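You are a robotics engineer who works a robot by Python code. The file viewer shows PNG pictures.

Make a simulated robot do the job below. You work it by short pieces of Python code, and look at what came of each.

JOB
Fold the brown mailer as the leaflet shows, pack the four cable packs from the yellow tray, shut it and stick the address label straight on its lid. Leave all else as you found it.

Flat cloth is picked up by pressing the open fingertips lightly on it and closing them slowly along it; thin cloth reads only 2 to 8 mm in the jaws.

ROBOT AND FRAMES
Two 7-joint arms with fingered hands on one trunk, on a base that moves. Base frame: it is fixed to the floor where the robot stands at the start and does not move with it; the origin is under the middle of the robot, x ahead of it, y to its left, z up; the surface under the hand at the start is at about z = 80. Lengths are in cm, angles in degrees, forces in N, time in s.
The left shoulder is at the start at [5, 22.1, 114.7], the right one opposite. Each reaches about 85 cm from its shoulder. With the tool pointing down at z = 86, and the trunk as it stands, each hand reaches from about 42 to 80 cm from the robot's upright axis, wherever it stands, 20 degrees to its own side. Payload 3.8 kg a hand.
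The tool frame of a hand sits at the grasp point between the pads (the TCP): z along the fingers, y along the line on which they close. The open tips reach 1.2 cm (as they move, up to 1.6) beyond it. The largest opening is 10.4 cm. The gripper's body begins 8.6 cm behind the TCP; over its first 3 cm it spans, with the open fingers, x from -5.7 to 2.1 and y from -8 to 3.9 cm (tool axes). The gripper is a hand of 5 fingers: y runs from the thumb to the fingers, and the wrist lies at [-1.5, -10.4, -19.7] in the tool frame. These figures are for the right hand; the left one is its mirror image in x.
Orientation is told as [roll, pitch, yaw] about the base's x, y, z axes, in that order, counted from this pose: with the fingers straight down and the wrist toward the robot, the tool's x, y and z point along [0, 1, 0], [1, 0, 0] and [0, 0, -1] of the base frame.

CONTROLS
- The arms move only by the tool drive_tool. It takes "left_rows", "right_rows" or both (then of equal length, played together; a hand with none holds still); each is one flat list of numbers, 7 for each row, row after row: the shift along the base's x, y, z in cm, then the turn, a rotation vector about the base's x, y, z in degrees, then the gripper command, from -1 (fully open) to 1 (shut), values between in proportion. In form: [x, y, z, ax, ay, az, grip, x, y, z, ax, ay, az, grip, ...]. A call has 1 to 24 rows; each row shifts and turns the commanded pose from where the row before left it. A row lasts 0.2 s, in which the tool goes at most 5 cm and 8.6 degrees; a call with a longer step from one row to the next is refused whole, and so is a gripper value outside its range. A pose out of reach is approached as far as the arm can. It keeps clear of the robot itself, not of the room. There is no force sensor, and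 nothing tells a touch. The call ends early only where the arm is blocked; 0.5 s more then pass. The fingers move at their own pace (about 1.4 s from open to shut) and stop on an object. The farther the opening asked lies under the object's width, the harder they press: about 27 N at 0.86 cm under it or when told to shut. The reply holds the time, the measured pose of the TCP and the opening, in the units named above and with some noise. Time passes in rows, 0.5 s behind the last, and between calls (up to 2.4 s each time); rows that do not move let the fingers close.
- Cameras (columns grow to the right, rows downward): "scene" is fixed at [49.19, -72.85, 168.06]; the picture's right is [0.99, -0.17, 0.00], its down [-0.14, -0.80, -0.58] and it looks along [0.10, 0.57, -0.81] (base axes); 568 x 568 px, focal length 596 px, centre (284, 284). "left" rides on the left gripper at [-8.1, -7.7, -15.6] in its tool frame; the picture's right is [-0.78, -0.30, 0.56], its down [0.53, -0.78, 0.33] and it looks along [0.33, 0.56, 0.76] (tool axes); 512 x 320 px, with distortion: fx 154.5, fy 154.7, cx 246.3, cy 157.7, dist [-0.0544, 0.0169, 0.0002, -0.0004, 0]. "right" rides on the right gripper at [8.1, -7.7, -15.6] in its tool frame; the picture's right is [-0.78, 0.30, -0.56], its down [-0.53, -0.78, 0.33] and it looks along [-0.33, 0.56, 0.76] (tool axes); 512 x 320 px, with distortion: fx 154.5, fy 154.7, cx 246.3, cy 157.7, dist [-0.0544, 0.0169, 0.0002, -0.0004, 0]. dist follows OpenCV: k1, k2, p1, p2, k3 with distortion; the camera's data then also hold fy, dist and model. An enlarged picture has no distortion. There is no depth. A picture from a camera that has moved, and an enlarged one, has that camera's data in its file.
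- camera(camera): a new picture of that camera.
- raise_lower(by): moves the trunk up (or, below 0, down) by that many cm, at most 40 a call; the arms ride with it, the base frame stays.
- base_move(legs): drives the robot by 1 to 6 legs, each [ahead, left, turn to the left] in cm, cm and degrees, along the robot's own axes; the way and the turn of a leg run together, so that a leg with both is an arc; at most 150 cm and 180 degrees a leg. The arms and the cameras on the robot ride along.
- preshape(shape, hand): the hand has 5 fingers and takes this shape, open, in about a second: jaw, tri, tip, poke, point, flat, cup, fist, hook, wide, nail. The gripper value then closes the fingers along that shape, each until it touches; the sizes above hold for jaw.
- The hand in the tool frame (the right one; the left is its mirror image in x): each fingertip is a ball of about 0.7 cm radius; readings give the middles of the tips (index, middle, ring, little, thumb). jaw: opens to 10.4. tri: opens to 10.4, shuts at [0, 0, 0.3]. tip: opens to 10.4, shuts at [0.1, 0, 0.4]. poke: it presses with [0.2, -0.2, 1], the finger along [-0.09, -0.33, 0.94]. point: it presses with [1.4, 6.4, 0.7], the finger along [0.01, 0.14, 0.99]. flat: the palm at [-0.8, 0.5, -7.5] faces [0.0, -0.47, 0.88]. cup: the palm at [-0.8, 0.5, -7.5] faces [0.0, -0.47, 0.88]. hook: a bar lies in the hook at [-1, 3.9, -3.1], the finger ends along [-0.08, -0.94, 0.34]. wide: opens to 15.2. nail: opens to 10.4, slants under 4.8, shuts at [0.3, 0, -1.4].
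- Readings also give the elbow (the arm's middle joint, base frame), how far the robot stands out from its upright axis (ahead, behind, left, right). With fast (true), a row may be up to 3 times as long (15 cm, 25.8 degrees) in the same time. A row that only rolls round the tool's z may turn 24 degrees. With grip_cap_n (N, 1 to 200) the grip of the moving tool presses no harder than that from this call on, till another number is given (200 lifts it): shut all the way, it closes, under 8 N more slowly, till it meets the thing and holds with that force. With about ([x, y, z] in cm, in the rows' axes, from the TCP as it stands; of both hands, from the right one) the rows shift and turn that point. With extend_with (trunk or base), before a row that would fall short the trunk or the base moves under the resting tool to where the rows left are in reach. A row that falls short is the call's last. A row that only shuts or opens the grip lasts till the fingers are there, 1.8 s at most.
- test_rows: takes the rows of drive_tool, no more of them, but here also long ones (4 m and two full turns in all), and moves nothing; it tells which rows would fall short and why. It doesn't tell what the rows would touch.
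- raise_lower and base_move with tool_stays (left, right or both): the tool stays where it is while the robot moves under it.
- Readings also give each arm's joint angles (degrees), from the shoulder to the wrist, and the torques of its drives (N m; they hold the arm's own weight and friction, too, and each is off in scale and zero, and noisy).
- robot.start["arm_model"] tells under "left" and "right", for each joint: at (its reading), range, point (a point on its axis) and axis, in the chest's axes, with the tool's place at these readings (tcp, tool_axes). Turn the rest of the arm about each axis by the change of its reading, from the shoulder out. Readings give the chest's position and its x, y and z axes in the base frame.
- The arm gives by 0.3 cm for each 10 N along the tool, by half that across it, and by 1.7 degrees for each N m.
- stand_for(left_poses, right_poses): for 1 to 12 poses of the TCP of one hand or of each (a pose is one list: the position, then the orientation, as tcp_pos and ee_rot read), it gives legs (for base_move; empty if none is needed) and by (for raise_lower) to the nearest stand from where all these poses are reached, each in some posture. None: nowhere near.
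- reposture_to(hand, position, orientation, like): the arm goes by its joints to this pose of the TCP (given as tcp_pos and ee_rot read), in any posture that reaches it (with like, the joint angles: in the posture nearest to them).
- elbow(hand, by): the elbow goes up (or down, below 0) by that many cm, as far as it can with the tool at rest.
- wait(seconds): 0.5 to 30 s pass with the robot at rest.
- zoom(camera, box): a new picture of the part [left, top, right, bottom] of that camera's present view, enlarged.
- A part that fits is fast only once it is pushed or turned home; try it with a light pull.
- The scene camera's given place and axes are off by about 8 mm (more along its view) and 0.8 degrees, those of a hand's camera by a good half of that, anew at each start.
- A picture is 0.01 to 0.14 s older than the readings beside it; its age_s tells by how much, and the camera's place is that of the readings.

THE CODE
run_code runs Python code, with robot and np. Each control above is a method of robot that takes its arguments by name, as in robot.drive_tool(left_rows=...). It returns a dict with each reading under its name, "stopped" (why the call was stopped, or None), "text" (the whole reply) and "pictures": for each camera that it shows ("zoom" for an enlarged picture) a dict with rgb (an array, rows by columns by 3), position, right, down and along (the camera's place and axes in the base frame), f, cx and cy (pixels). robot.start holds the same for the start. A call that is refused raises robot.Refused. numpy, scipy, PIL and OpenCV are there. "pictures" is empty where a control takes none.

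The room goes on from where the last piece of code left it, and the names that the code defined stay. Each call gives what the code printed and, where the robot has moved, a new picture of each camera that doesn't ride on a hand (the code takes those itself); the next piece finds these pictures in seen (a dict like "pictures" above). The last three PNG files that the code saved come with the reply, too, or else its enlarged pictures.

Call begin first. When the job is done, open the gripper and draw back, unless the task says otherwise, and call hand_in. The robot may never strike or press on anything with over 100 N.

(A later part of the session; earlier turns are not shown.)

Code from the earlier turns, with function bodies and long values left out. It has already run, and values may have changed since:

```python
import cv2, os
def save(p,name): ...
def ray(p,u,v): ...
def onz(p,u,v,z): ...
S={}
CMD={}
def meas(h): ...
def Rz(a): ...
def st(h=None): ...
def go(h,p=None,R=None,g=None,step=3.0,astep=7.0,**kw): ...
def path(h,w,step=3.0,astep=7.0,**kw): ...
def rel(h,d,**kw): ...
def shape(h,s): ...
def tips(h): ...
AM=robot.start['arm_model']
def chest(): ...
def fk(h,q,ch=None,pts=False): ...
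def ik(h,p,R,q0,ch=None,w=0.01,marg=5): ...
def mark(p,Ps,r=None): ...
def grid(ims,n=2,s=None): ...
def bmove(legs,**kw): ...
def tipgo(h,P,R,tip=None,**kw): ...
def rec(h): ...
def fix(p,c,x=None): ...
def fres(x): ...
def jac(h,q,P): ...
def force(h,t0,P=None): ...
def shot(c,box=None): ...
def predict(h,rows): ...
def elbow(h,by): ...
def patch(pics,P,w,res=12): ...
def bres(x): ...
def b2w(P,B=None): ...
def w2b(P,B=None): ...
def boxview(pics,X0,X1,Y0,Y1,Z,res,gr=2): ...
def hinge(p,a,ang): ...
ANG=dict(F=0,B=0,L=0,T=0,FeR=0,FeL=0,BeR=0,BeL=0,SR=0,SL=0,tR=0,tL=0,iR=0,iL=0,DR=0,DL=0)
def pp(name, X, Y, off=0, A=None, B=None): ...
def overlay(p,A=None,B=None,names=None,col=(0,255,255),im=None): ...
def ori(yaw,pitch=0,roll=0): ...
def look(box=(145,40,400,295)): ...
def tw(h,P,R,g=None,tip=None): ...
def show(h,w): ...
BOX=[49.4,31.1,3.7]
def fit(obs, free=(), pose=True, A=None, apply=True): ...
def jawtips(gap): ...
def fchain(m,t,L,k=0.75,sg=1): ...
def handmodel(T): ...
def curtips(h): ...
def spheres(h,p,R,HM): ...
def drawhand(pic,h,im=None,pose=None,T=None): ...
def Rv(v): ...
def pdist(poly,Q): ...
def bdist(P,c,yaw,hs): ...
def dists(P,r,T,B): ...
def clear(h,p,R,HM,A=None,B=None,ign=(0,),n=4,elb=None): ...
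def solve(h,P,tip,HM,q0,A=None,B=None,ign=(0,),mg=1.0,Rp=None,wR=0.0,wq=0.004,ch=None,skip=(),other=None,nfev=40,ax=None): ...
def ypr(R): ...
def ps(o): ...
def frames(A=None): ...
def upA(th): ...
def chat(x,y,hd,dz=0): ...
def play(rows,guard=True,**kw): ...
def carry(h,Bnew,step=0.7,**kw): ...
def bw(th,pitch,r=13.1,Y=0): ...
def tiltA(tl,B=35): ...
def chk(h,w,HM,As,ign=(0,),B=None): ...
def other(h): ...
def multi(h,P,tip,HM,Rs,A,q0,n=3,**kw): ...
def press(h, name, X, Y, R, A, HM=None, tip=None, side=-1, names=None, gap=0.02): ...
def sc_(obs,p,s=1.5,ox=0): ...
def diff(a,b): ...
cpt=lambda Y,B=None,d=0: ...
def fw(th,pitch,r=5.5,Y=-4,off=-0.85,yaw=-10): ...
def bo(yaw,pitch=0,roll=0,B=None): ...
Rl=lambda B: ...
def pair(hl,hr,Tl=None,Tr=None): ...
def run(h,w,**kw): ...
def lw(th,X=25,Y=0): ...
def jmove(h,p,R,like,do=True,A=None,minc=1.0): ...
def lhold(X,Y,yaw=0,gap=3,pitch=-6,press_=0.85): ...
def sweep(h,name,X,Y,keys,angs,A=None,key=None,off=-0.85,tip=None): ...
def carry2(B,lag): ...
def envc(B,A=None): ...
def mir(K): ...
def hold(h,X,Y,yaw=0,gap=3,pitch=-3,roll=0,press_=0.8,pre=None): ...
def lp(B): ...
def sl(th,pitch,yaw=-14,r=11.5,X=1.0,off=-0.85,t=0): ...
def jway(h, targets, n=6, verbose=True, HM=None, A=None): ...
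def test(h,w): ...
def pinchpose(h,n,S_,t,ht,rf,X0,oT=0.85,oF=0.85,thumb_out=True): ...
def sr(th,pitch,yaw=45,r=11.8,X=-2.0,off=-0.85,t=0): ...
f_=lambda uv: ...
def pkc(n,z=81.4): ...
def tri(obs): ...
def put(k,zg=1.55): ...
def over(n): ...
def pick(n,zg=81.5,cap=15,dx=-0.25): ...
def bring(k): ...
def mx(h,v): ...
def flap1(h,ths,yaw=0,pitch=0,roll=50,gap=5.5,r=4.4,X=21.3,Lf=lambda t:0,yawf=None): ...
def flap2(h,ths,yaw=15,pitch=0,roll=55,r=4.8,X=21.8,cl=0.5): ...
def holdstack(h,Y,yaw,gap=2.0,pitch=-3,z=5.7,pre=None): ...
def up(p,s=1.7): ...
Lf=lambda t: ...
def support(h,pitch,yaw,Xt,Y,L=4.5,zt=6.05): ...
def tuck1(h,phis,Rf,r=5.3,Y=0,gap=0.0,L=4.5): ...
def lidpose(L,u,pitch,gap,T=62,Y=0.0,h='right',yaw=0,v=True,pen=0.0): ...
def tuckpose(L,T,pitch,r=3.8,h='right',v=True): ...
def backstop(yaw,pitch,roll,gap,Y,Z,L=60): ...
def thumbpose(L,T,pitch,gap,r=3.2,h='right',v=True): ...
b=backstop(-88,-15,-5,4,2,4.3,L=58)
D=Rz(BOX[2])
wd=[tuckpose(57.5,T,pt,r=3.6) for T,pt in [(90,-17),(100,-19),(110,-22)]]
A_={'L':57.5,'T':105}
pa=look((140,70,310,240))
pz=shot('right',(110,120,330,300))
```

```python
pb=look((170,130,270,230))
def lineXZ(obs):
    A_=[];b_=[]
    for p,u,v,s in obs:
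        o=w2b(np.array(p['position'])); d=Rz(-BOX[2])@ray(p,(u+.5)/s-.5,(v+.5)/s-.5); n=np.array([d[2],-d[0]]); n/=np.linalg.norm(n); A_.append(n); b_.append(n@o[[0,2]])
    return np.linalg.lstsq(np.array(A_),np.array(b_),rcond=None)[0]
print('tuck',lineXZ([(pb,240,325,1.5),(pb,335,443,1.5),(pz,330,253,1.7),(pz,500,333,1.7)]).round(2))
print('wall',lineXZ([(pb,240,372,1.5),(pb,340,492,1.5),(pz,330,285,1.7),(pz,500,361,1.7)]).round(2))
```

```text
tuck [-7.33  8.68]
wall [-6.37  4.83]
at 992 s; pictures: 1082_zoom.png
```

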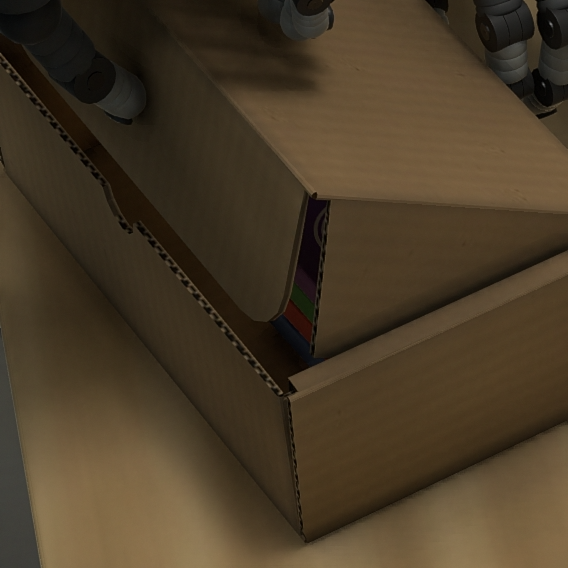

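```python
def arc(h,ang,dx=0,base=None):
    p,R=CMD[h] if base is None else base; Hc=b2w([7.15,0,7.15]); Q=Rv(Rz(BOX[2])@np.array([0,-ang,0.]))
    return (Hc+Q@(p-Hc+Rz(BOX[2])@np.array([dx,0,0])),Q@R)
base=(CMD['right'][0].copy(),CMD['right'][1].copy())
w=[arc('right',0,0.15,base),arc('right',3,0.2,base),arc('right',7,0.2,base)]
print([w2b(x[0]).round(1) for x in w],[ypr(x[1]).round() for x in w]); tR=np.array(S['right_joint torques'])
path('right',w,step=0.2,astep=1.2); st(); print(w2b(tips('right')).round(1).tolist(),force('right',tR,tips('right')[4]).round(1))
save(up(look((150,110,290,250)),1.5),'b.png'); pz=shot('right',(110,120,330,300)); save(up(pz),'c.png')
```

```text
[array([-3.6, -0. , 12.8]), array([-3.8, -0. , 12.2]), array([-4.1, -0. , 11.4])] [array([ 25., -22.,   0.]), array([ 25., -25.,   0.]), array([ 25., -29.,   0.])]
left p [59.18 24.7  84.4 ] e [ -5.  -15.4 -63.3] err [0.19 0.   0.1 ] [-0.4 -0.2  0.1] gap 4.03 jaw q [58, 16, -18, 52, 75, -84, -68] elb [23.0, 34.0, 98.0]
right p [48.54 18.15 91.63] e [ -0.1 -28.6  24.8] err [-0.17  0.29  0.19] [-0.2  0.3  0.1] gap 4.17 jaw q [81, 22, -93, 114, 6, -78, 87] elb [37.0, -24.0, 106.0]
[[-1.5, 0.9, 12.6], [-1.5, -0.8, 12.7], [-1.7, -2.4, 13.0], [-2.2, -3.9, 14.1], [-6.5, 0.2, 10.1]] [ 1.7  2.1 -1.2]
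at 994 s; pictures: scene, b.png, c.png
```

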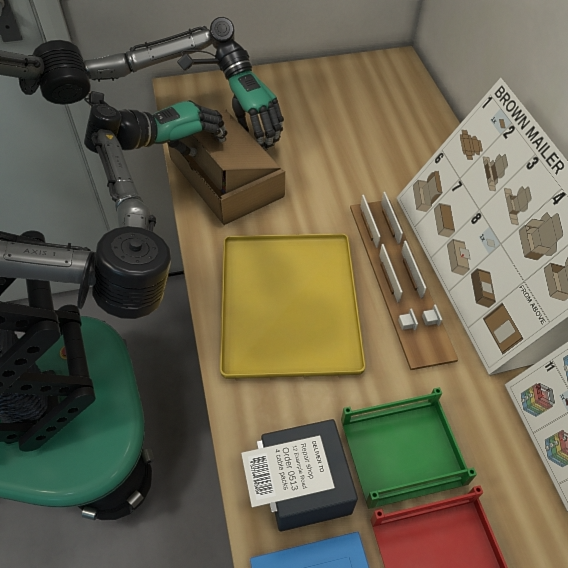

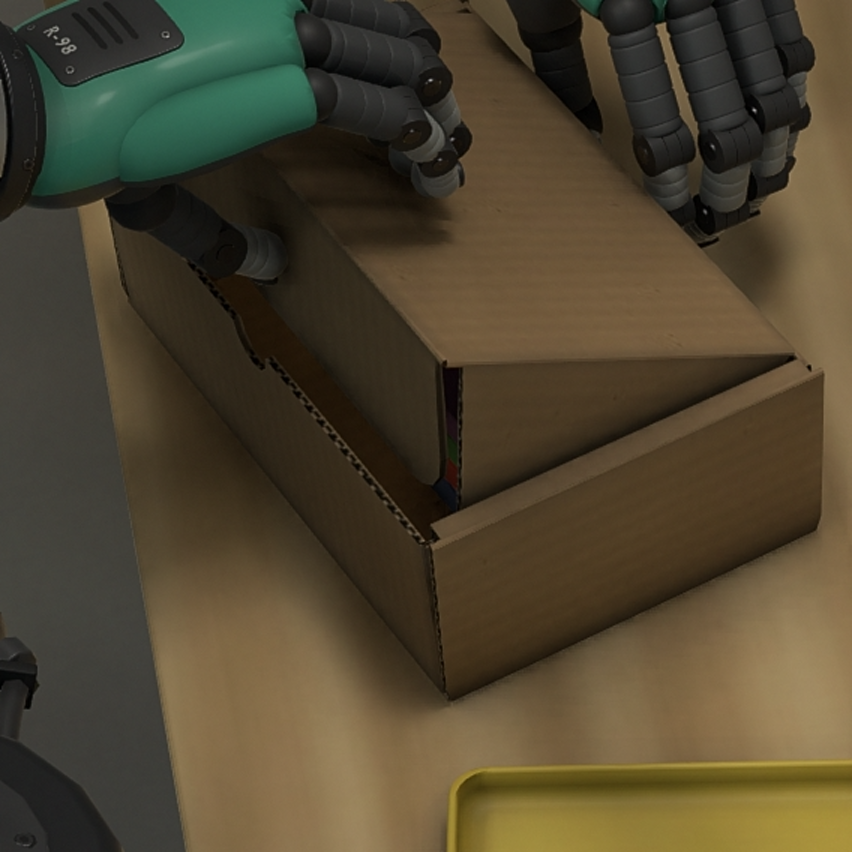

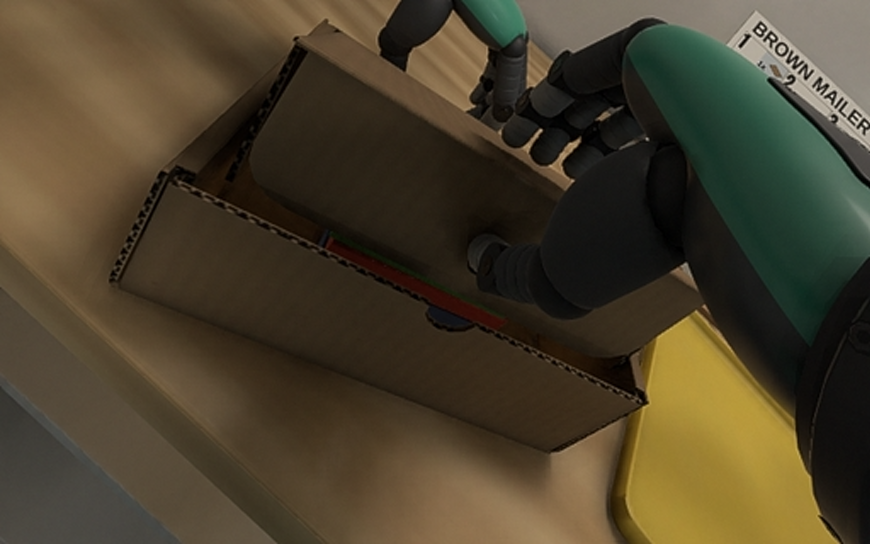

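```python
w=[arc('right',9.5,0.0,base),arc('right',12,-0.35,base)]
path('right',w,step=0.2,astep=1.2); st('right'); print(w2b(tips('right')).round(1).tolist(),force('right',tR,tips('right')[4]).round(1))
save(up(look((150,110,290,250)),1.5),'a.png')
p,R_=CMD['right']; g0=4.17
w=[(p-R_[:,1]*(gp-g0)/2-np.array([0,0,0.25*(gp-g0)/2]),R_,1-gp/5.2) for gp in [4.6,5.0,5.5,6.0]]
path('right',w,step=0.2); st('right'); print(w2b(tips('right')).round(1).tolist(),force('right',tR,tips('right')[1]).round(1))
save(up(look((150,110,290,250)),1.5),'b.png'); pz=shot('right',(110,120,330,300)); save(up(pz),'c.png')
```

```text
right p [47.85 17.8  90.56] e [ -0.3 -33.9  24.7] err [-0.07  0.3   0.24] [-0.3 -0.  -0.2] gap 4.07 jaw q [79, 22, -96, 115, -4, -80, 91] elb [36.0, -24.0, 105.0]
[[-2.4, 0.9, 11.7], [-2.4, -0.8, 11.9], [-2.6, -2.4, 12.2], [-3.2, -3.9, 13.2], [-7.1, 0.2, 8.8]] [ 2.7  2.1 -1. ]
right p [47.16 17.44 89.67] e [ -0.2 -34.   24.8] err [-0.07  0.26  0.09] [-0.2 -0.1 -0. ] gap 5.93 jaw q [78, 23, -97, 116, -5, -80, 91] elb [36.0, -24.0, 104.0]
[[-2.4, 0.8, 11.4], [-2.5, -0.8, 11.4], [-2.7, -2.6, 11.7], [-3.1, -3.9, 12.9], [-8.7, 0.3, 7.4]] [ 7.2  4.5 -2.4]
at 998 s; pictures: scene, a.png, b.png, c.png
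```

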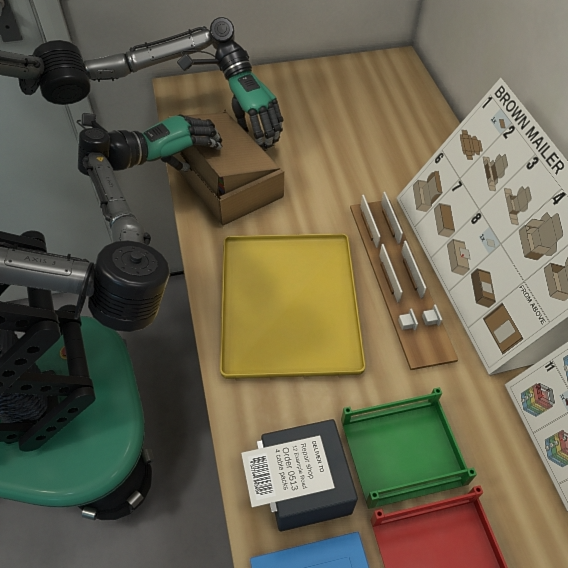

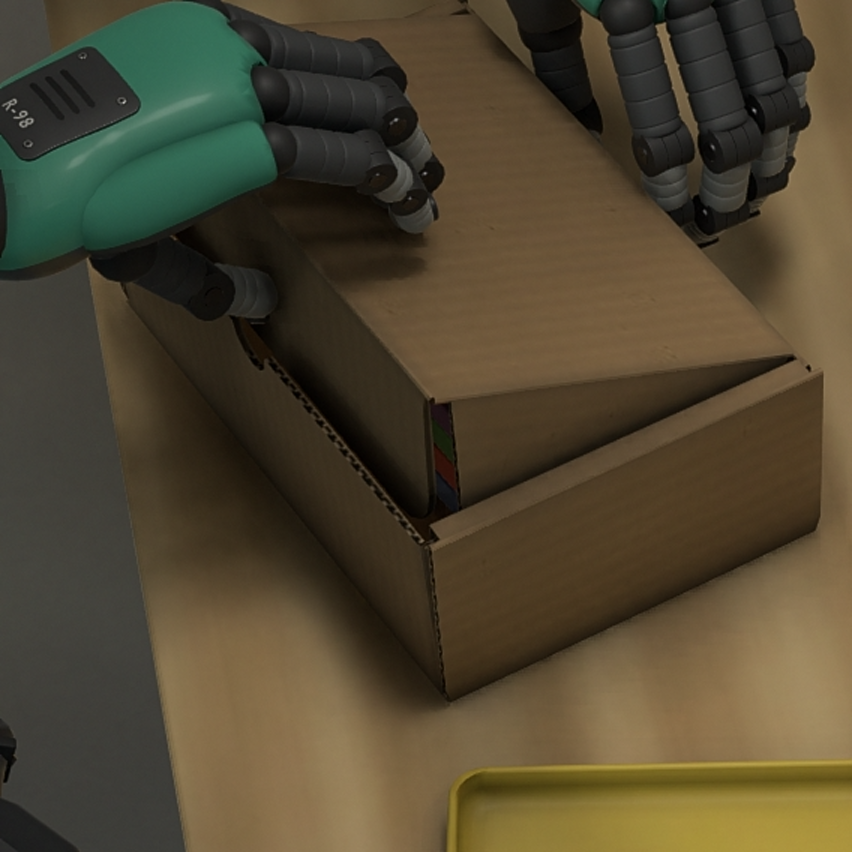

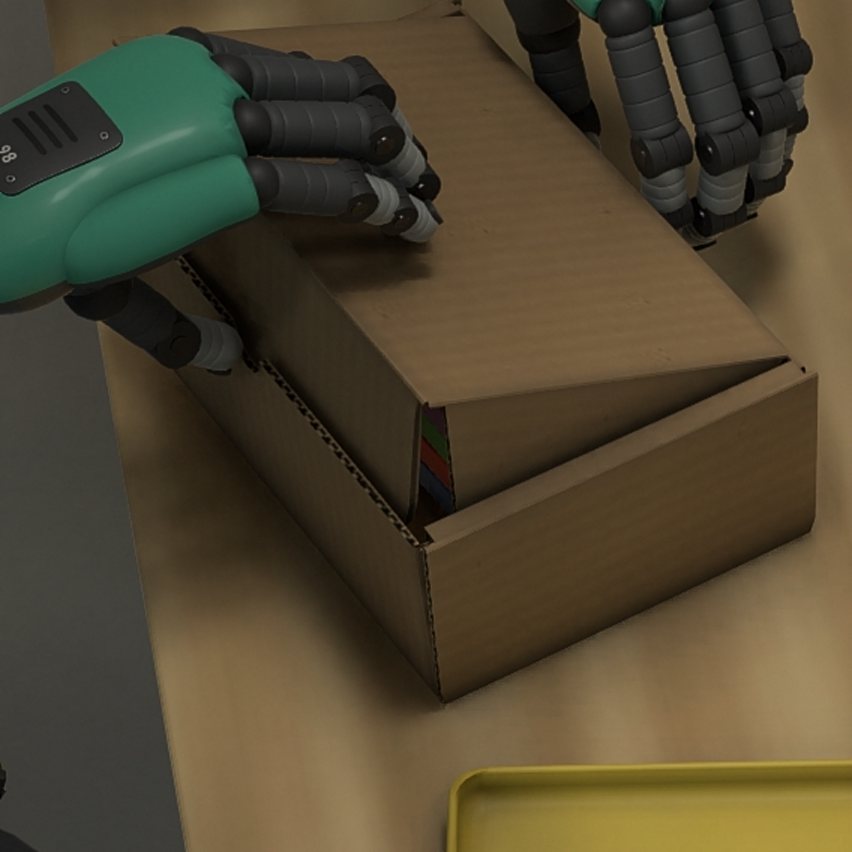

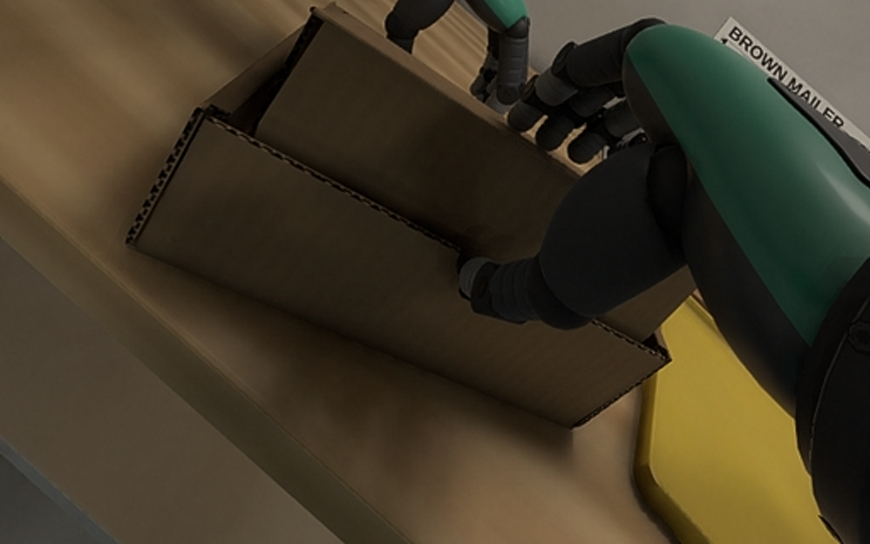

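```python
BOX[:]=[52.3,19.5,24.7]
wd=[lidpose(L,u,pt,gp,T=95) for L,u,pt,gp in [(74,3.6,-32,6.3),(78,3.5,-30,6.5),(82,3.4,-28,6.5),(86,3.3,-26,6.5),(89,3.3,-25,6.5)]]
tR=np.array(S['right_joint torques']); print(w2b(CMD['right'][0]).round(1))
path('right',wd[:3],step=0.3,astep=1.5); st('right'); print(w2b(tips('right')).round(1).tolist(),force('right',tR,tips('right')[1]).round(1))
save(up(look((150,110,290,250)),1.5),'a.png')
F=force('right',tR,tips('right')[1])
if F[2]<8:
    path('right',wd[3:],step=0.25,astep=1.5); st('right'); print(w2b(tips('right')).round(1).tolist(),force('right',tR,tips('right')[1]).round(1))
save(up(look((150,110,290,250)),1.5),'b.png'); pz=shot('right',(110,120,330,300)); save(up(pz),'c.png')
```

```text
L 74 [-6.1  0.   9.2] off 0.85 1.0 [(1.1, 'F', 4.0), (1.3, 'T', 4.0), (5.5, 'DR', 3.0)]
L 78 [-6.6 -0.   8.6] off 0.85 1.0 [(1.8, 'F', 4.0), (2.1, 'T', 4.0), (5.5, 'DR', 3.0)]
L 82 [-6.9  0.   8.1] off 0.85 1.0 [(2.2, 'F', 4.0), (2.5, 'T', 3.0), (5.2, 'table', 4.0)]
L 86 [-7.2 -0.   7.5] off 0.85 1.0 [(2.6, 'F', 4.0), (2.6, 'T', 0.0), (4.8, 'table', 4.0)]
L 89 [-7.3  0.   7. ] off 0.85 1.0 [(2.6, 'T', 0.0), (2.7, 'F', 4.0), (4.3, 'table', 4.0)]
[-5.6  0.   9.6]
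right p [46.07 16.92 88.19] e [  0.  -28.1  24.7] err [0.07 0.32 0.11] [ 0.  -0.1  0. ] gap 6.39 jaw q [78, 23, -96, 117, 1, -81, 90] elb [36.0, -24.0, 104.0]
[[-3.1, 0.7, 9.7], [-3.1, -0.9, 9.8], [-3.3, -2.4, 10.1], [-3.6, -3.9, 11.2], [-10.2, 0.3, 6.0]] [ 0.8 -0.2  1.9]
right p [45.69 16.79 87.22] e [ -0.3 -25.2  24.8] err [0.03 0.34 0.23] [-0.2 -0.3 -0. ] gap 6.4 jaw q [77, 23, -96, 116, 4, -80, 89] elb [36.0, -24.0, 104.0]
[[-3.5, 0.9, 8.5], [-3.5, -0.7, 8.5], [-3.6, -2.3, 8.9], [-3.9, -3.9, 10.1], [-10.7, 0.3, 5.2]] [0.8 0.2 1.5]
at 1002 s; pictures: scene, a.png, b.png, c.png
```

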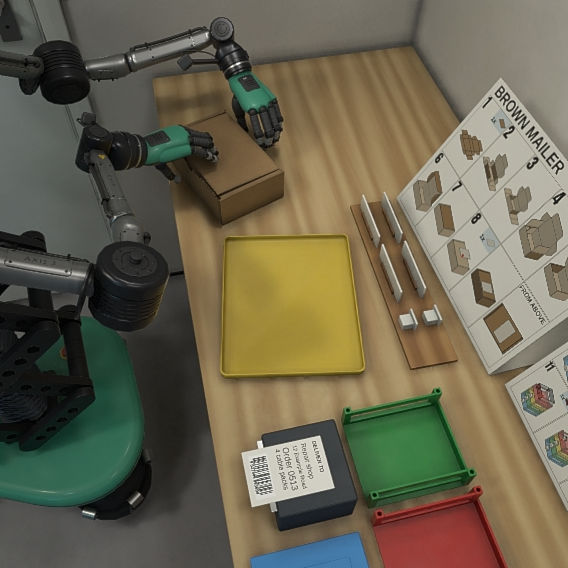

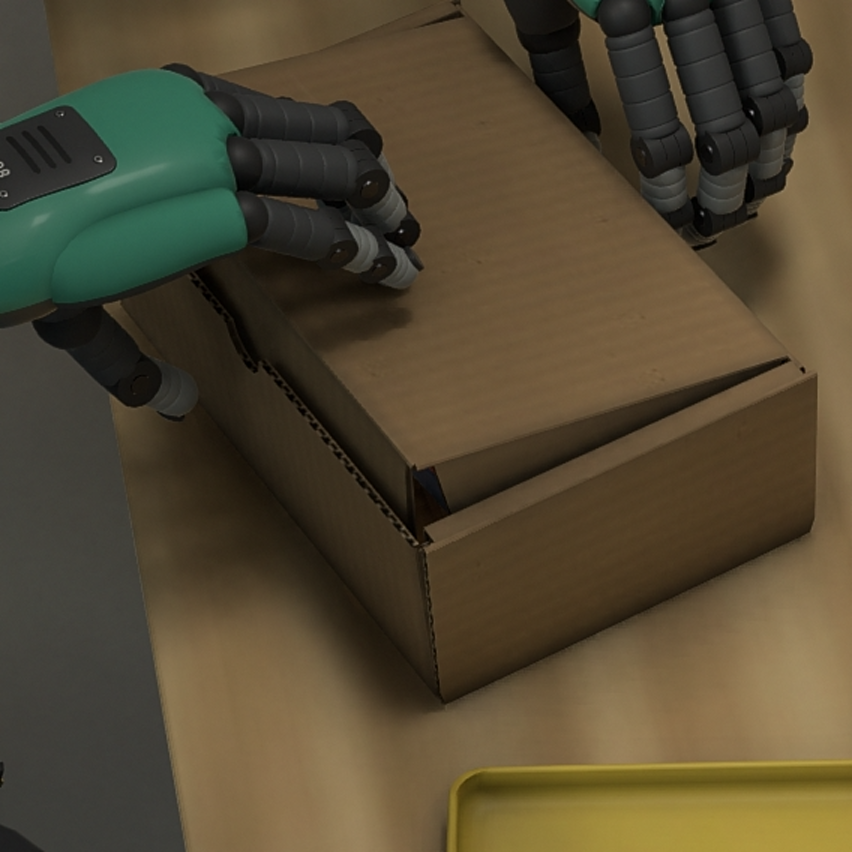

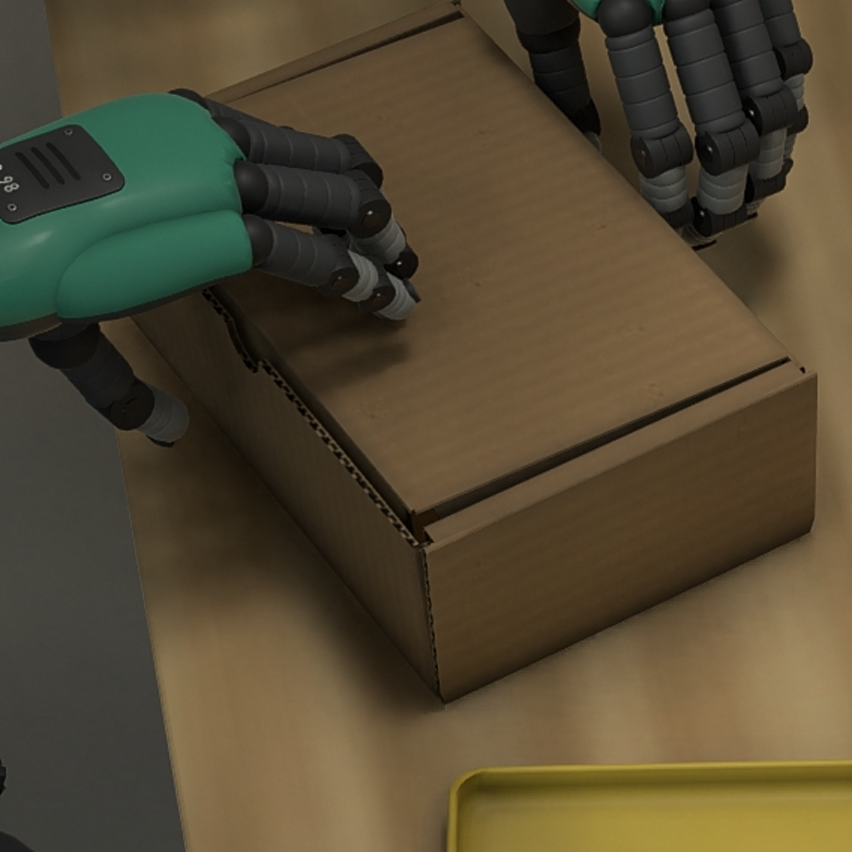

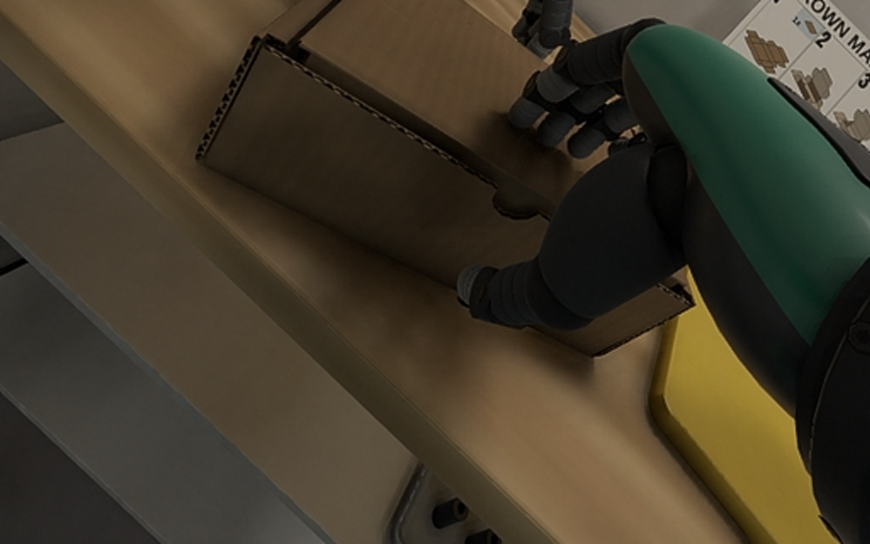

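```python
for k in range(5):
    rel('right',[0,0,-0.3]); F=force('right',tR,tips('right')[1]); print(w2b(tips('right'))[[0,1]].round(2).tolist(),F.round(1),(meas('right')[0]-CMD['right'][0]).round(2))
    if F[2]>7: break
save(up(look((150,110,290,250)),1.5),'a.png')
path('right',[(CMD['right'][0]+[0,0,1.5],None),(CMD['right'][0]+[0,0,3.5],None)],step=0.4); st('right')
save(up(look((150,110,290,250)),1.5),'b.png'); pz=shot('right',(110,120,330,300)); save(up(pz),'c.png')
```

```text
[[-3.55, 0.77, 8.13], [-3.6, -0.85, 8.31]] [ 0.8 -0.1  1.7] [0.02 0.22 0.19]
[[-3.79, 0.87, 7.71], [-3.7, -0.77, 7.77]] [0.9 0.6 1.1] [-0.24  0.21  0.07]
[[-3.57, 0.86, 7.72], [-3.47, -0.78, 7.78]] [0.4 0.1 4. ] [-0.02  0.29  0.35]
[[-3.71, 0.85, 7.71], [-3.61, -0.8, 7.81]] [-2.7 -1.2  8.3] [-0.13  0.23  0.61]
right p [45.57 16.67 89.46] e [ -0.2 -25.   24.9] err [-0.09  0.22  0.17] [-0.2 -0.1  0.1] gap 6.42 jaw q [79, 23, -94, 118, 7, -82, 87] elb [36.0, -24.0, 105.0]
at 1007 s; pictures: scene, a.png, b.png, c.png
```

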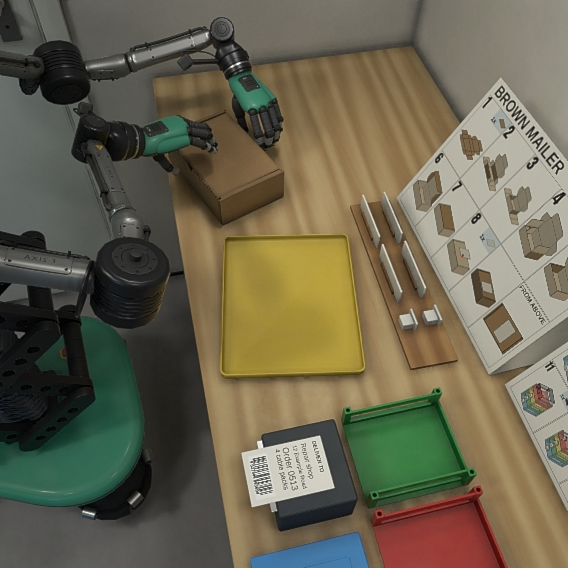

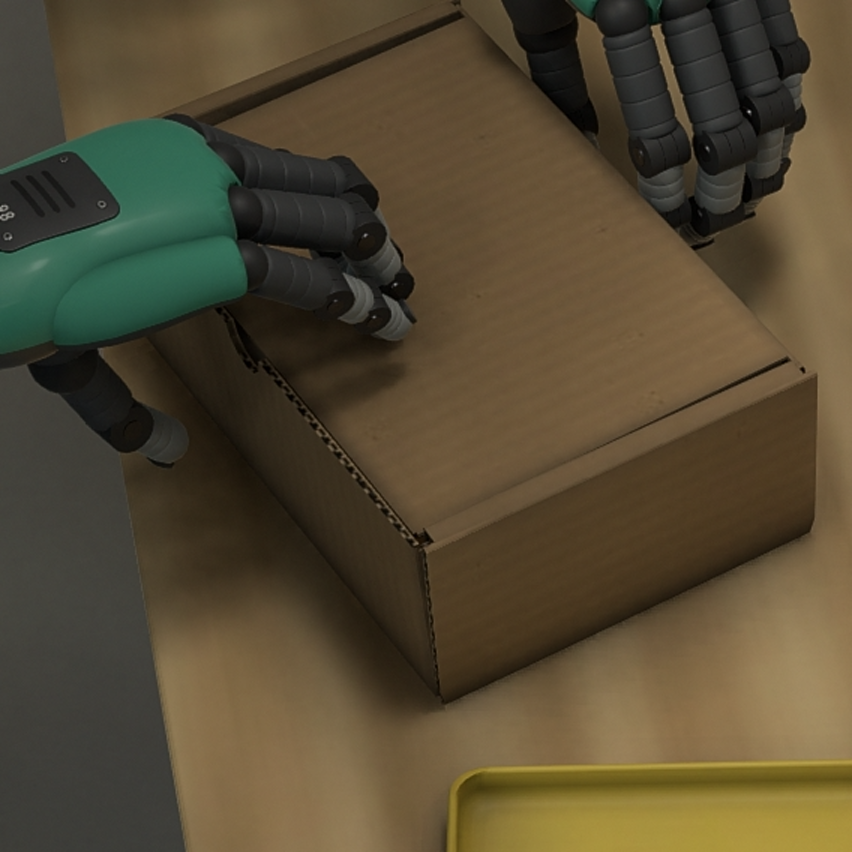

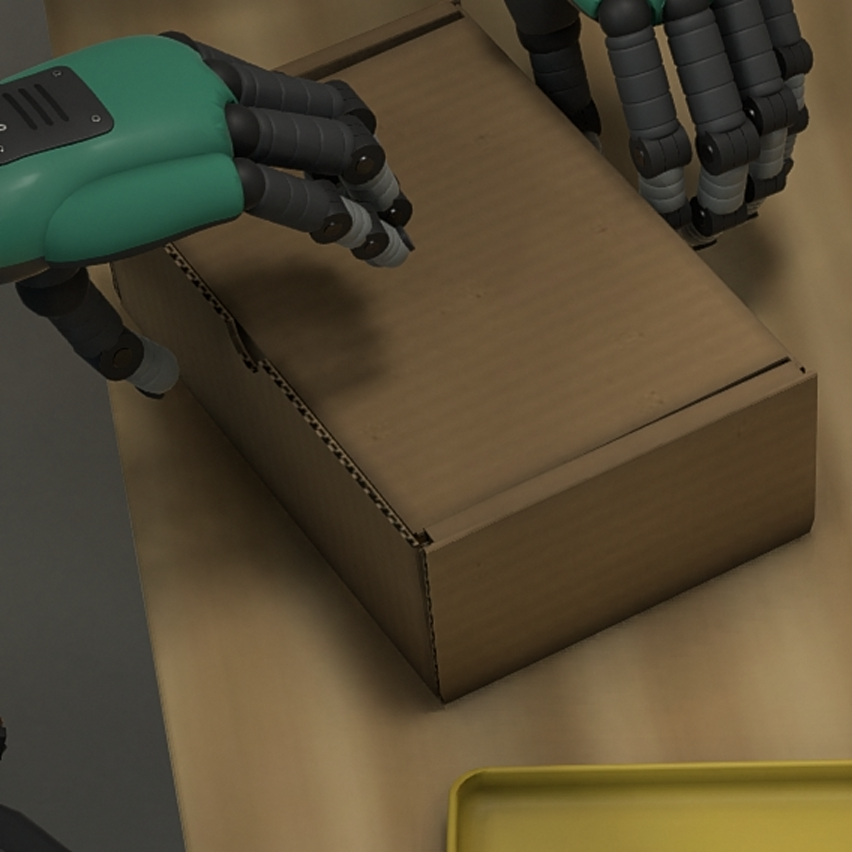

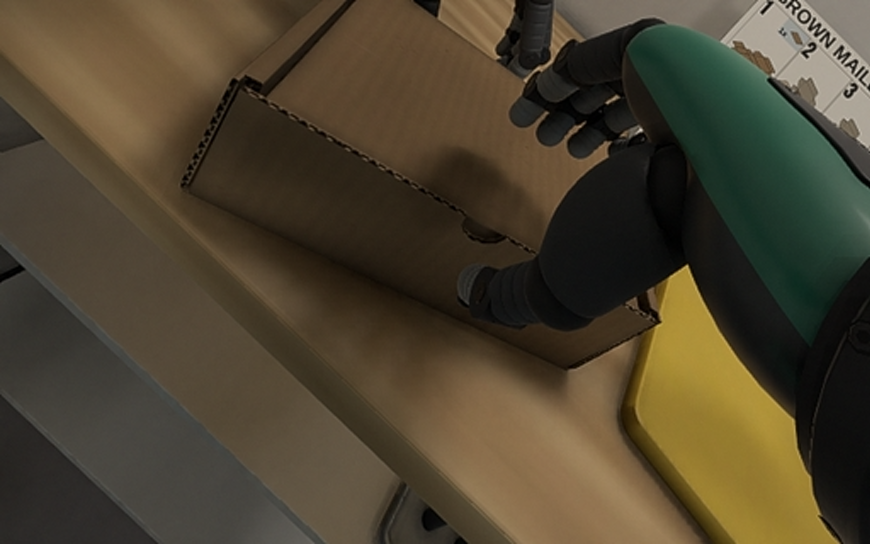

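```python
ANG.update(L=91.5,T=88,B=90,F=89)
D=Rz(BOX[2])
w=[(CMD['left'][0]+D@[1.8,0,0.3],None),(b2w([11.5,4,9]),bo(-78,-13,-5)),(b2w([9,9,14]),bo(-55,-10,-8)),(b2w([3,14,17]),bo(-30,-10,-12)),(b2w([-2,16,19]),bo(-20,-12,-5))]
w=[(x[0],CMD['left'][1] if x[1] is None else x[1]) for x in w]
chk('left',w,handmodel(jawtips(4)),None,()); show('left',w); run('left',w,step=2); st('left')
w=[(b2w([-6,-4,15]),bo(-2,-20)),(np.array([52,-8,98.]),ori(10,-15))]
run('right',w); st('right')
elbow('right',-8)
save(up(look((230,405,370,545)),1.6),'a.png'); save(up(look((430,215,550,335)),1.6),'b.png'); save(up(look((460,270,560,370)),1.6),'c.png')
```

```text
0 [(1.4, 'B', 0.1), (1.4, 'L', 0.1), (2.5, 'DL', 4.2)]
1 [(2.9, 'B', 4.1), (2.9, 'L', 4.1), (3.5, 'DL', 4.1)]
2 [(5.1, 'B', 4.0), (5.1, 'SL', 4.0), (5.1, 'tL', 4.0)]
3 [(9.0, 'SL', 4.0), (9.0, 'tL', 4.0), (9.1, 'iL', 1.0)]
4 [(11.4, 'SL', 4.0), (11.4, 'tL', 4.0), (11.7, 'iL', 4.0)]
1 0.0 elb [ 23.  36. 100.] wr [ 55.  42. 106.] [ 61.  19. -17.  56.  71. -82. -57.]
3 0.0 elb [18. 39. 96.] wr [ 47.  42. 111.] [ 49.  26.  -9.  85.  61. -83. -24.]
5 0.0 elb [12. 39. 92.] wr [ 36.  40. 114.] [ 32.  28.   4. 114.  48. -89.   4.]
6 0.0 elb [ 8. 39. 91.] wr [ 29.  35. 116.] [ 25.  29.   5. 132.  35. -95.  16.]
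left p [43.78 33.08 99.1 ] e [ -4.9 -12.2   4.8] err [-0.02 -0.12  0.1 ] [ 0.1 -0.2  0.1] gap 4.04 jaw q [24, 40, 2, 132, 41, -89, 24] elb [7.0, 43.0, 94.0]
right p [52.01 -8.1  98.44] e [  0.2 -14.9  10.1] err [ 0.01 -0.1   0.44] [0.2 0.1 0.2] gap 6.42 jaw q [86, 67, -76, 134, 39, -75, 72] elb [27.0, -43.0, 112.0]
right p [52.04 -7.99 98.44] e [  0.1 -14.9  10.1] err [0.04 0.01 0.44] [0.1 0.1 0.1] gap 6.42 jaw q [55, 59, -44, 135, 34, -84, 60] elb [27.0, -41.0, 104.0]
at 1017 s; pictures: scene, a.png, b.png, c.png
```

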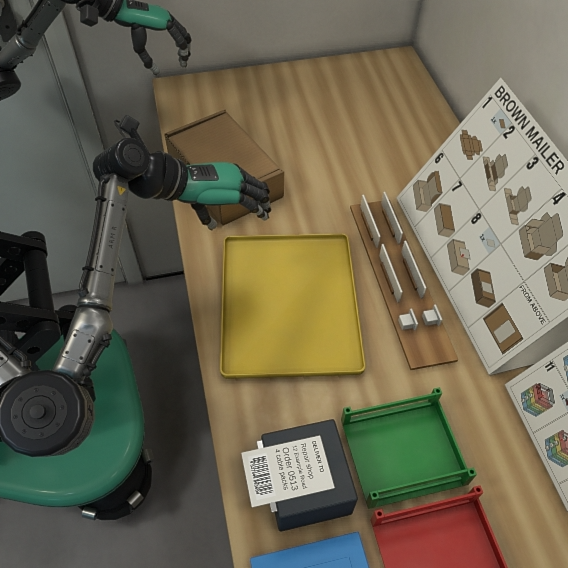

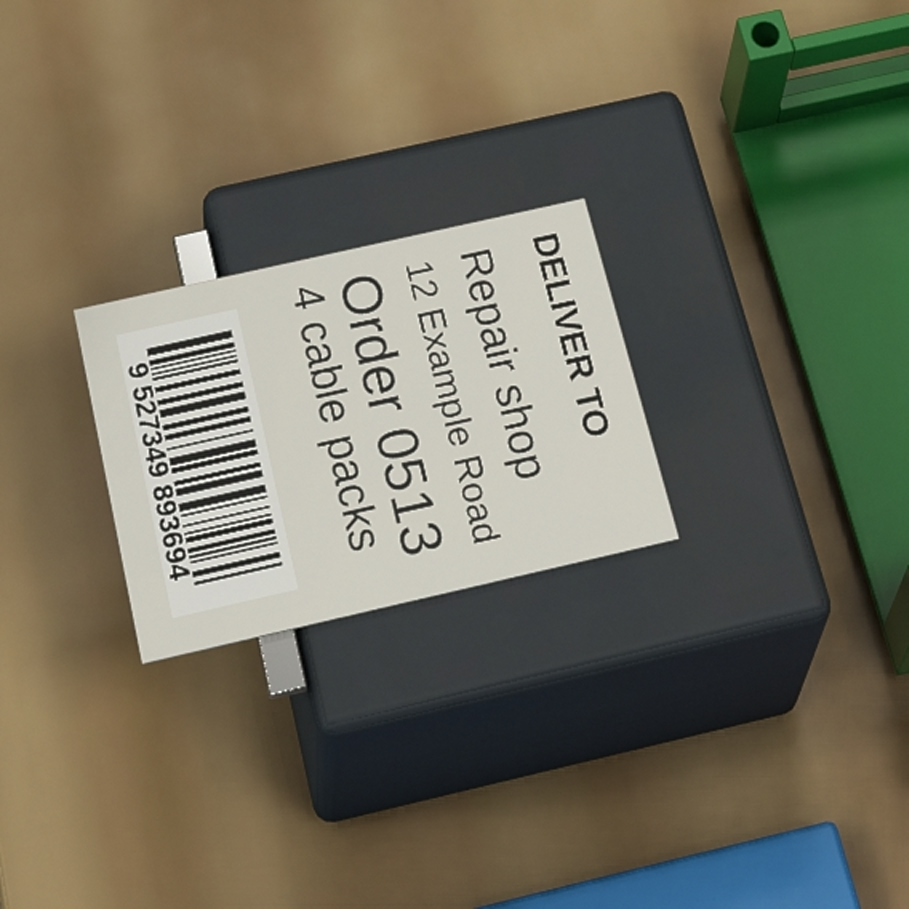

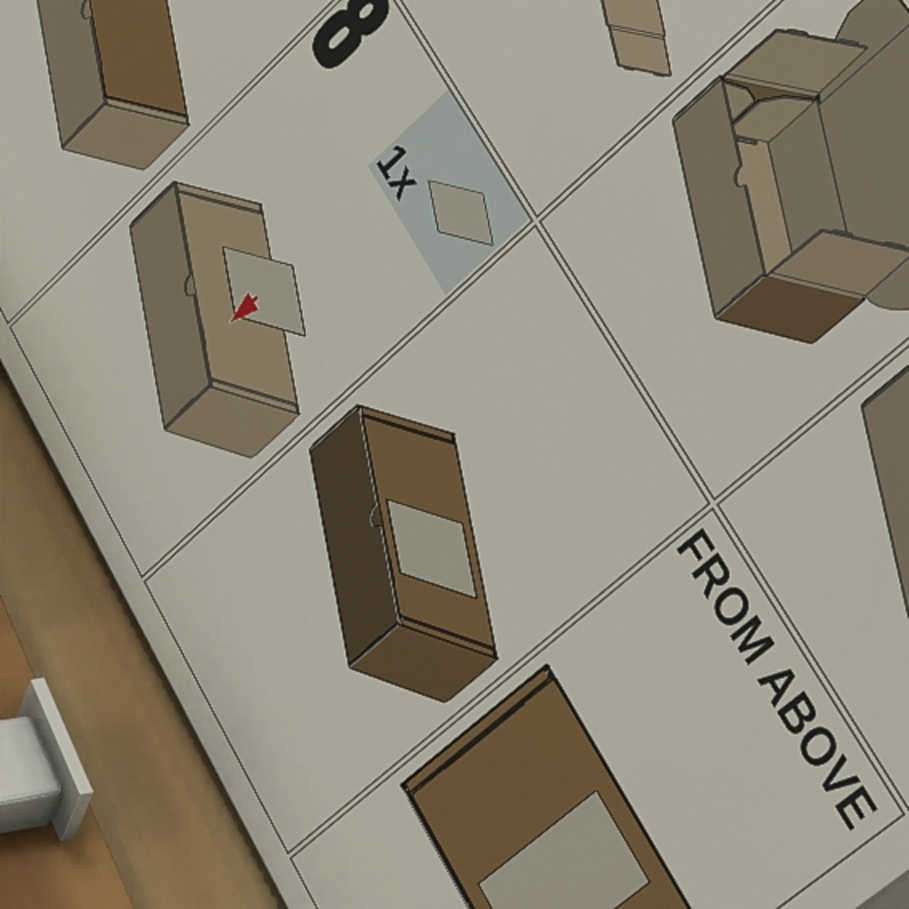

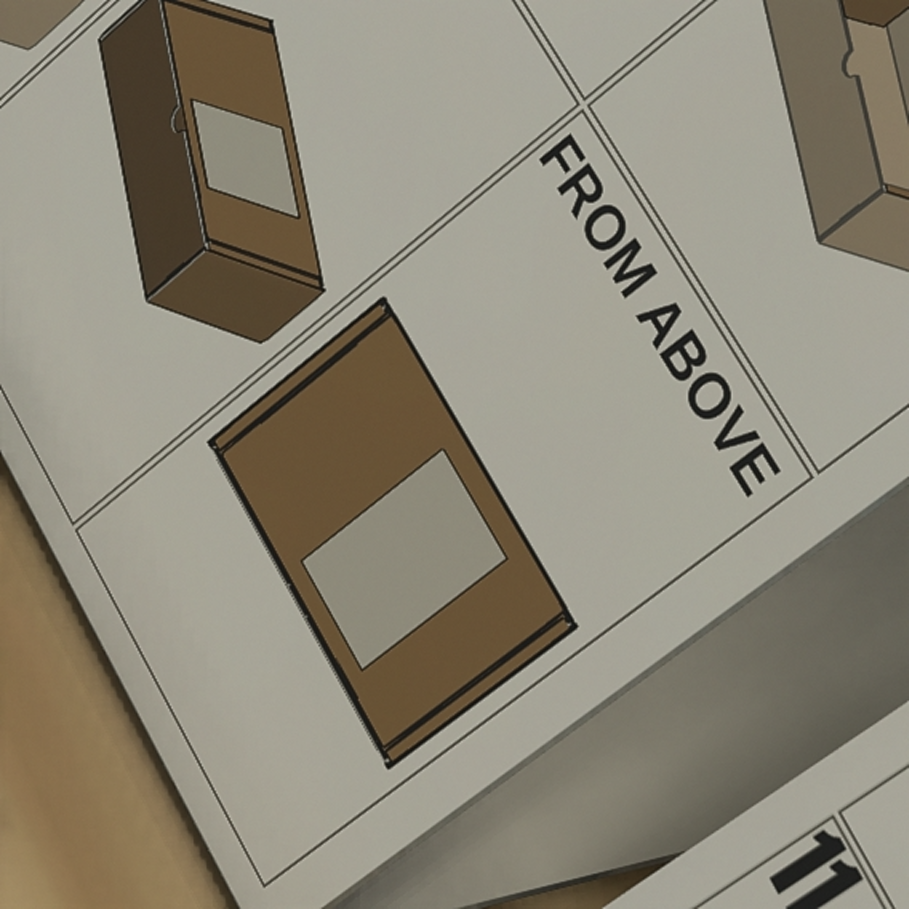

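```python
src=np.float32([[384,298],[577,627],[388,767],[208,442]]); dst=np.float32([[7.3,11.45],[7.3,-11.45],[-7.3,-11.45],[-7.3,11.45]])
Hm=cv2.getPerspectiveTransform(src,dst); lab=cv2.perspectiveTransform(np.float32([[[444,449],[507,558],[362,670],[302,562]]]),Hm)[0]; print(lab.round(2),lab.mean(0))
pd_=look((230,405,370,545)); f6=lambda u,v:((u+.5)/1.6-.5,(v+.5)/1.6-.5)
for bt,tp in [((329,822),(327,730)),((793,712),(828,608))]:
    b_=onz(pd_,*f6(*bt),80); zs=np.arange(81,92,0.05); d=[np.linalg.norm(onz(pd_,*f6(*tp),z)[:2]-b_[:2]) for z in zs]; print(b_.round(1),zs[np.argmin(d)].round(2),np.min(d).round(2))
LC=[(74,310),(584,198),(678,538),(142,663)]
for z in [85.5,86,86.5,87]:
    P_=np.array([onz(pd_,*f6(*c),z) for c in LC]); print(z,P_[:,:2].round(2).tolist(),[np.linalg.norm(P_[i]-P_[(i+1)%4]).round(2) for i in range(4)])
for c in [(173,235),(207,231),(270,694),(305,689)]: print(onz(pd_,*f6(*c),86).round(2))
```

```text
[[ 5.77  1.78]
 [ 5.74 -5.75]
 [-5.72 -5.83]
 [-5.71  1.71]] [ 0.01640773 -2.0222116 ]
[ 52.5 -52.6  80. ] 87.35 0.12
[ 63.1 -51.9  80. ] 87.6 0.1
85.5 [[48.37, -42.33], [60.04, -41.57], [60.52, -49.35], [48.85, -50.1]] [np.float64(11.7), np.float64(7.79), np.float64(11.7), np.float64(7.79)]
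86 [[48.37, -42.51], [59.97, -41.76], [60.45, -49.49], [48.85, -50.24]] [np.float64(11.63), np.float64(7.75), np.float64(11.63), np.float64(7.74)]
86.5 [[48.37, -42.7], [59.9, -41.95], [60.38, -49.64], [48.84, -50.38]] [np.float64(11.56), np.float64(7.7), np.float64(11.56), np.float64(7.69)]
87 [[48.37, -42.89], [59.83, -42.14], [60.3, -49.78], [48.84, -50.52]] [np.float64(11.49), np.float64(7.65), np.float64(11.49), np.float64(7.65)]
[ 50.75 -41.16  86.  ]
[ 51.51 -41.19  86.  ]
[ 51.39 -51.29  86.  ]
[ 52.12 -51.3   86.  ]
at 1017 s; pictures: 1122_zoom.png
```

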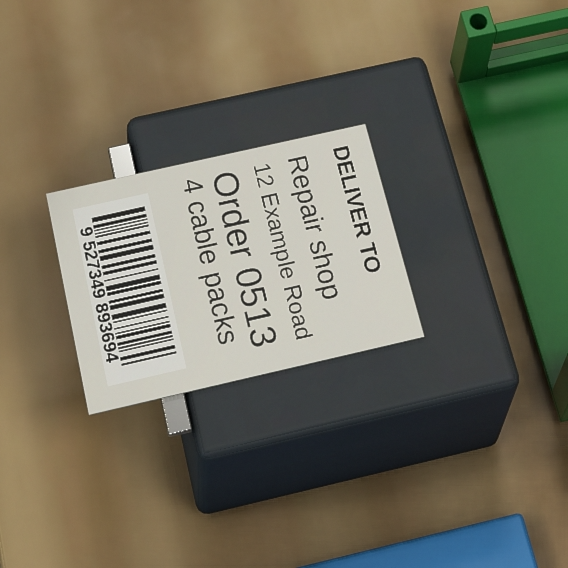

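```python
shape('right','tri'); st('right'); print(curtips('right').round(2).tolist())
for gp in [3,1.5,0]:
    go('right',g=1-gp/5.2,grip_cap_n=8); print(gp,S['right_finger_gap'],curtips('right').round(2).tolist())
save(up(shot('right',(170,80,370,280))),'a.png')
go('right',g=1-3/5.2)
rng=np.random.default_rng(0)
def iks(h,p,R,n=25,ch=None):
    out=[]; rg=np.array(AM[h]['range'])
    for k in range(n):
        q0=np.r_[rng.uniform([-20,10,-60,50],[70,70,30,120]),rng.uniform([-150,-90,-150],[150,90,150])]
        q,e=ik(h,p,R,q0,ch=ch,w=0.002)
        if e<0.1: out.append((q,fk(h,q,ch,True)[2][3]))
    return out
for nm,p,R in [('pick',[49.4,-46.8,87.6],ori(3.7,-85)),('place',b2w([-4.7,-2,9.5]),bo(0,-75))]:
    print(nm)
    for q,e in sorted(iks('right',np.array(p),R,14),key=lambda x:x[1][2]): print(q.round().astype(int).tolist(),e.round())
```

```text
right p [52.03 -7.98 98.43] e [  0.1 -14.9  10.1] err [0.03 0.02 0.43] [0.1 0.1 0.1] gap 10.25 tri q [55, 59, -44, 135, 34, -84, 60] elb [27.0, -41.0, 104.0]
[[0.85, 5.47, 0.45], [-0.82, 5.88, 0.38], [-2.48, -0.75, -5.05], [-3.72, -1.05, -5.7], [0.05, -5.92, 0.25]]
3 2.91 [[0.92, 2.16, 0.4], [-0.85, 2.22, 0.37], [-2.63, -0.69, -5.45], [-3.6, -0.83, -6.08], [0.05, -2.37, 0.25]]
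1.5 1.68 [[0.84, 1.5, 0.41], [-0.84, 1.38, 0.43], [-2.63, -0.69, -5.45], [-3.69, -0.74, -6.14], [-0.03, -1.61, 0.32]]
0 0.0 [[0.88, 0.31, 0.43], [-0.9, 0.19, 0.37], [-2.51, -0.72, -5.63], [-3.58, -0.78, -6.28], [0.01, -0.44, 0.26]]
pick
[12, -1, 70, 84, -57, 70, 70] [ 12. -22.  85.]
[2, 4, 58, 84, -41, 62, 63] [  8. -25.  85.]
[-1, 6, 55, 84, -36, 60, 60] [  7. -26.  85.]
[-6, 9, 50, 84, 153, -58, -126] [  5. -28.  86.]
[-21, 26, 32, 84, 10, 55, 32] [  1. -36.  90.]
[-24, 31, 27, 84, -159, -56, -156] [  1. -39.  92.]
[-26, 34, 26, 84, -155, -57, -158] [  1. -39.  93.]
[-30, 42, 19, 84, -141, -61, -166] [  2. -42.  96.]
[-31, 43, 18, 84, -139, -62, -167] [  2. -43.  96.]
[-31, 43, 18, 84, -139, -62, -167] [  2. -43.  96.]
[3, 85, -60, 84, 93, 97, -2] [ 15. -49. 109.]
[15, 85, -73, 84, 94, 98, -2] [ 16. -49. 109.]
place
[3, 2, -39, 100, 50, 30, -58] [  8. -20.  85.]
[7, 6, -43, 100, 59, 34, -63] [ 10. -21.  85.]
[11, 10, -48, 100, 67, 38, -67] [ 12. -23.  85.]
[-1, -4, -34, 100, 33, 25, -46] [  6. -17.  85.]
[15, 13, -53, 100, -107, -42, 111] [ 15. -24.  86.]
[15, 14, -53, 100, 74, 43, -70] [ 15. -24.  86.]
[-9, -18, -23, 100, -13, 22, -11] [  2. -11.  87.]
[-9, -18, -23, 100, -13, 22, -11] [  2. -11.  87.]
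[29, 21, -69, 100, -91, -57, 108] [ 21. -26.  88.]
[31, 22, -70, 100, 90, 58, -72] [ 22. -26.  88.]
[35, 23, -75, 100, -86, -61, 108] [ 23. -27.  89.]
[40, 24, -81, 100, -82, -66, 109] [ 25. -27.  91.]
at 1023 s; pictures: scene, a.png
```

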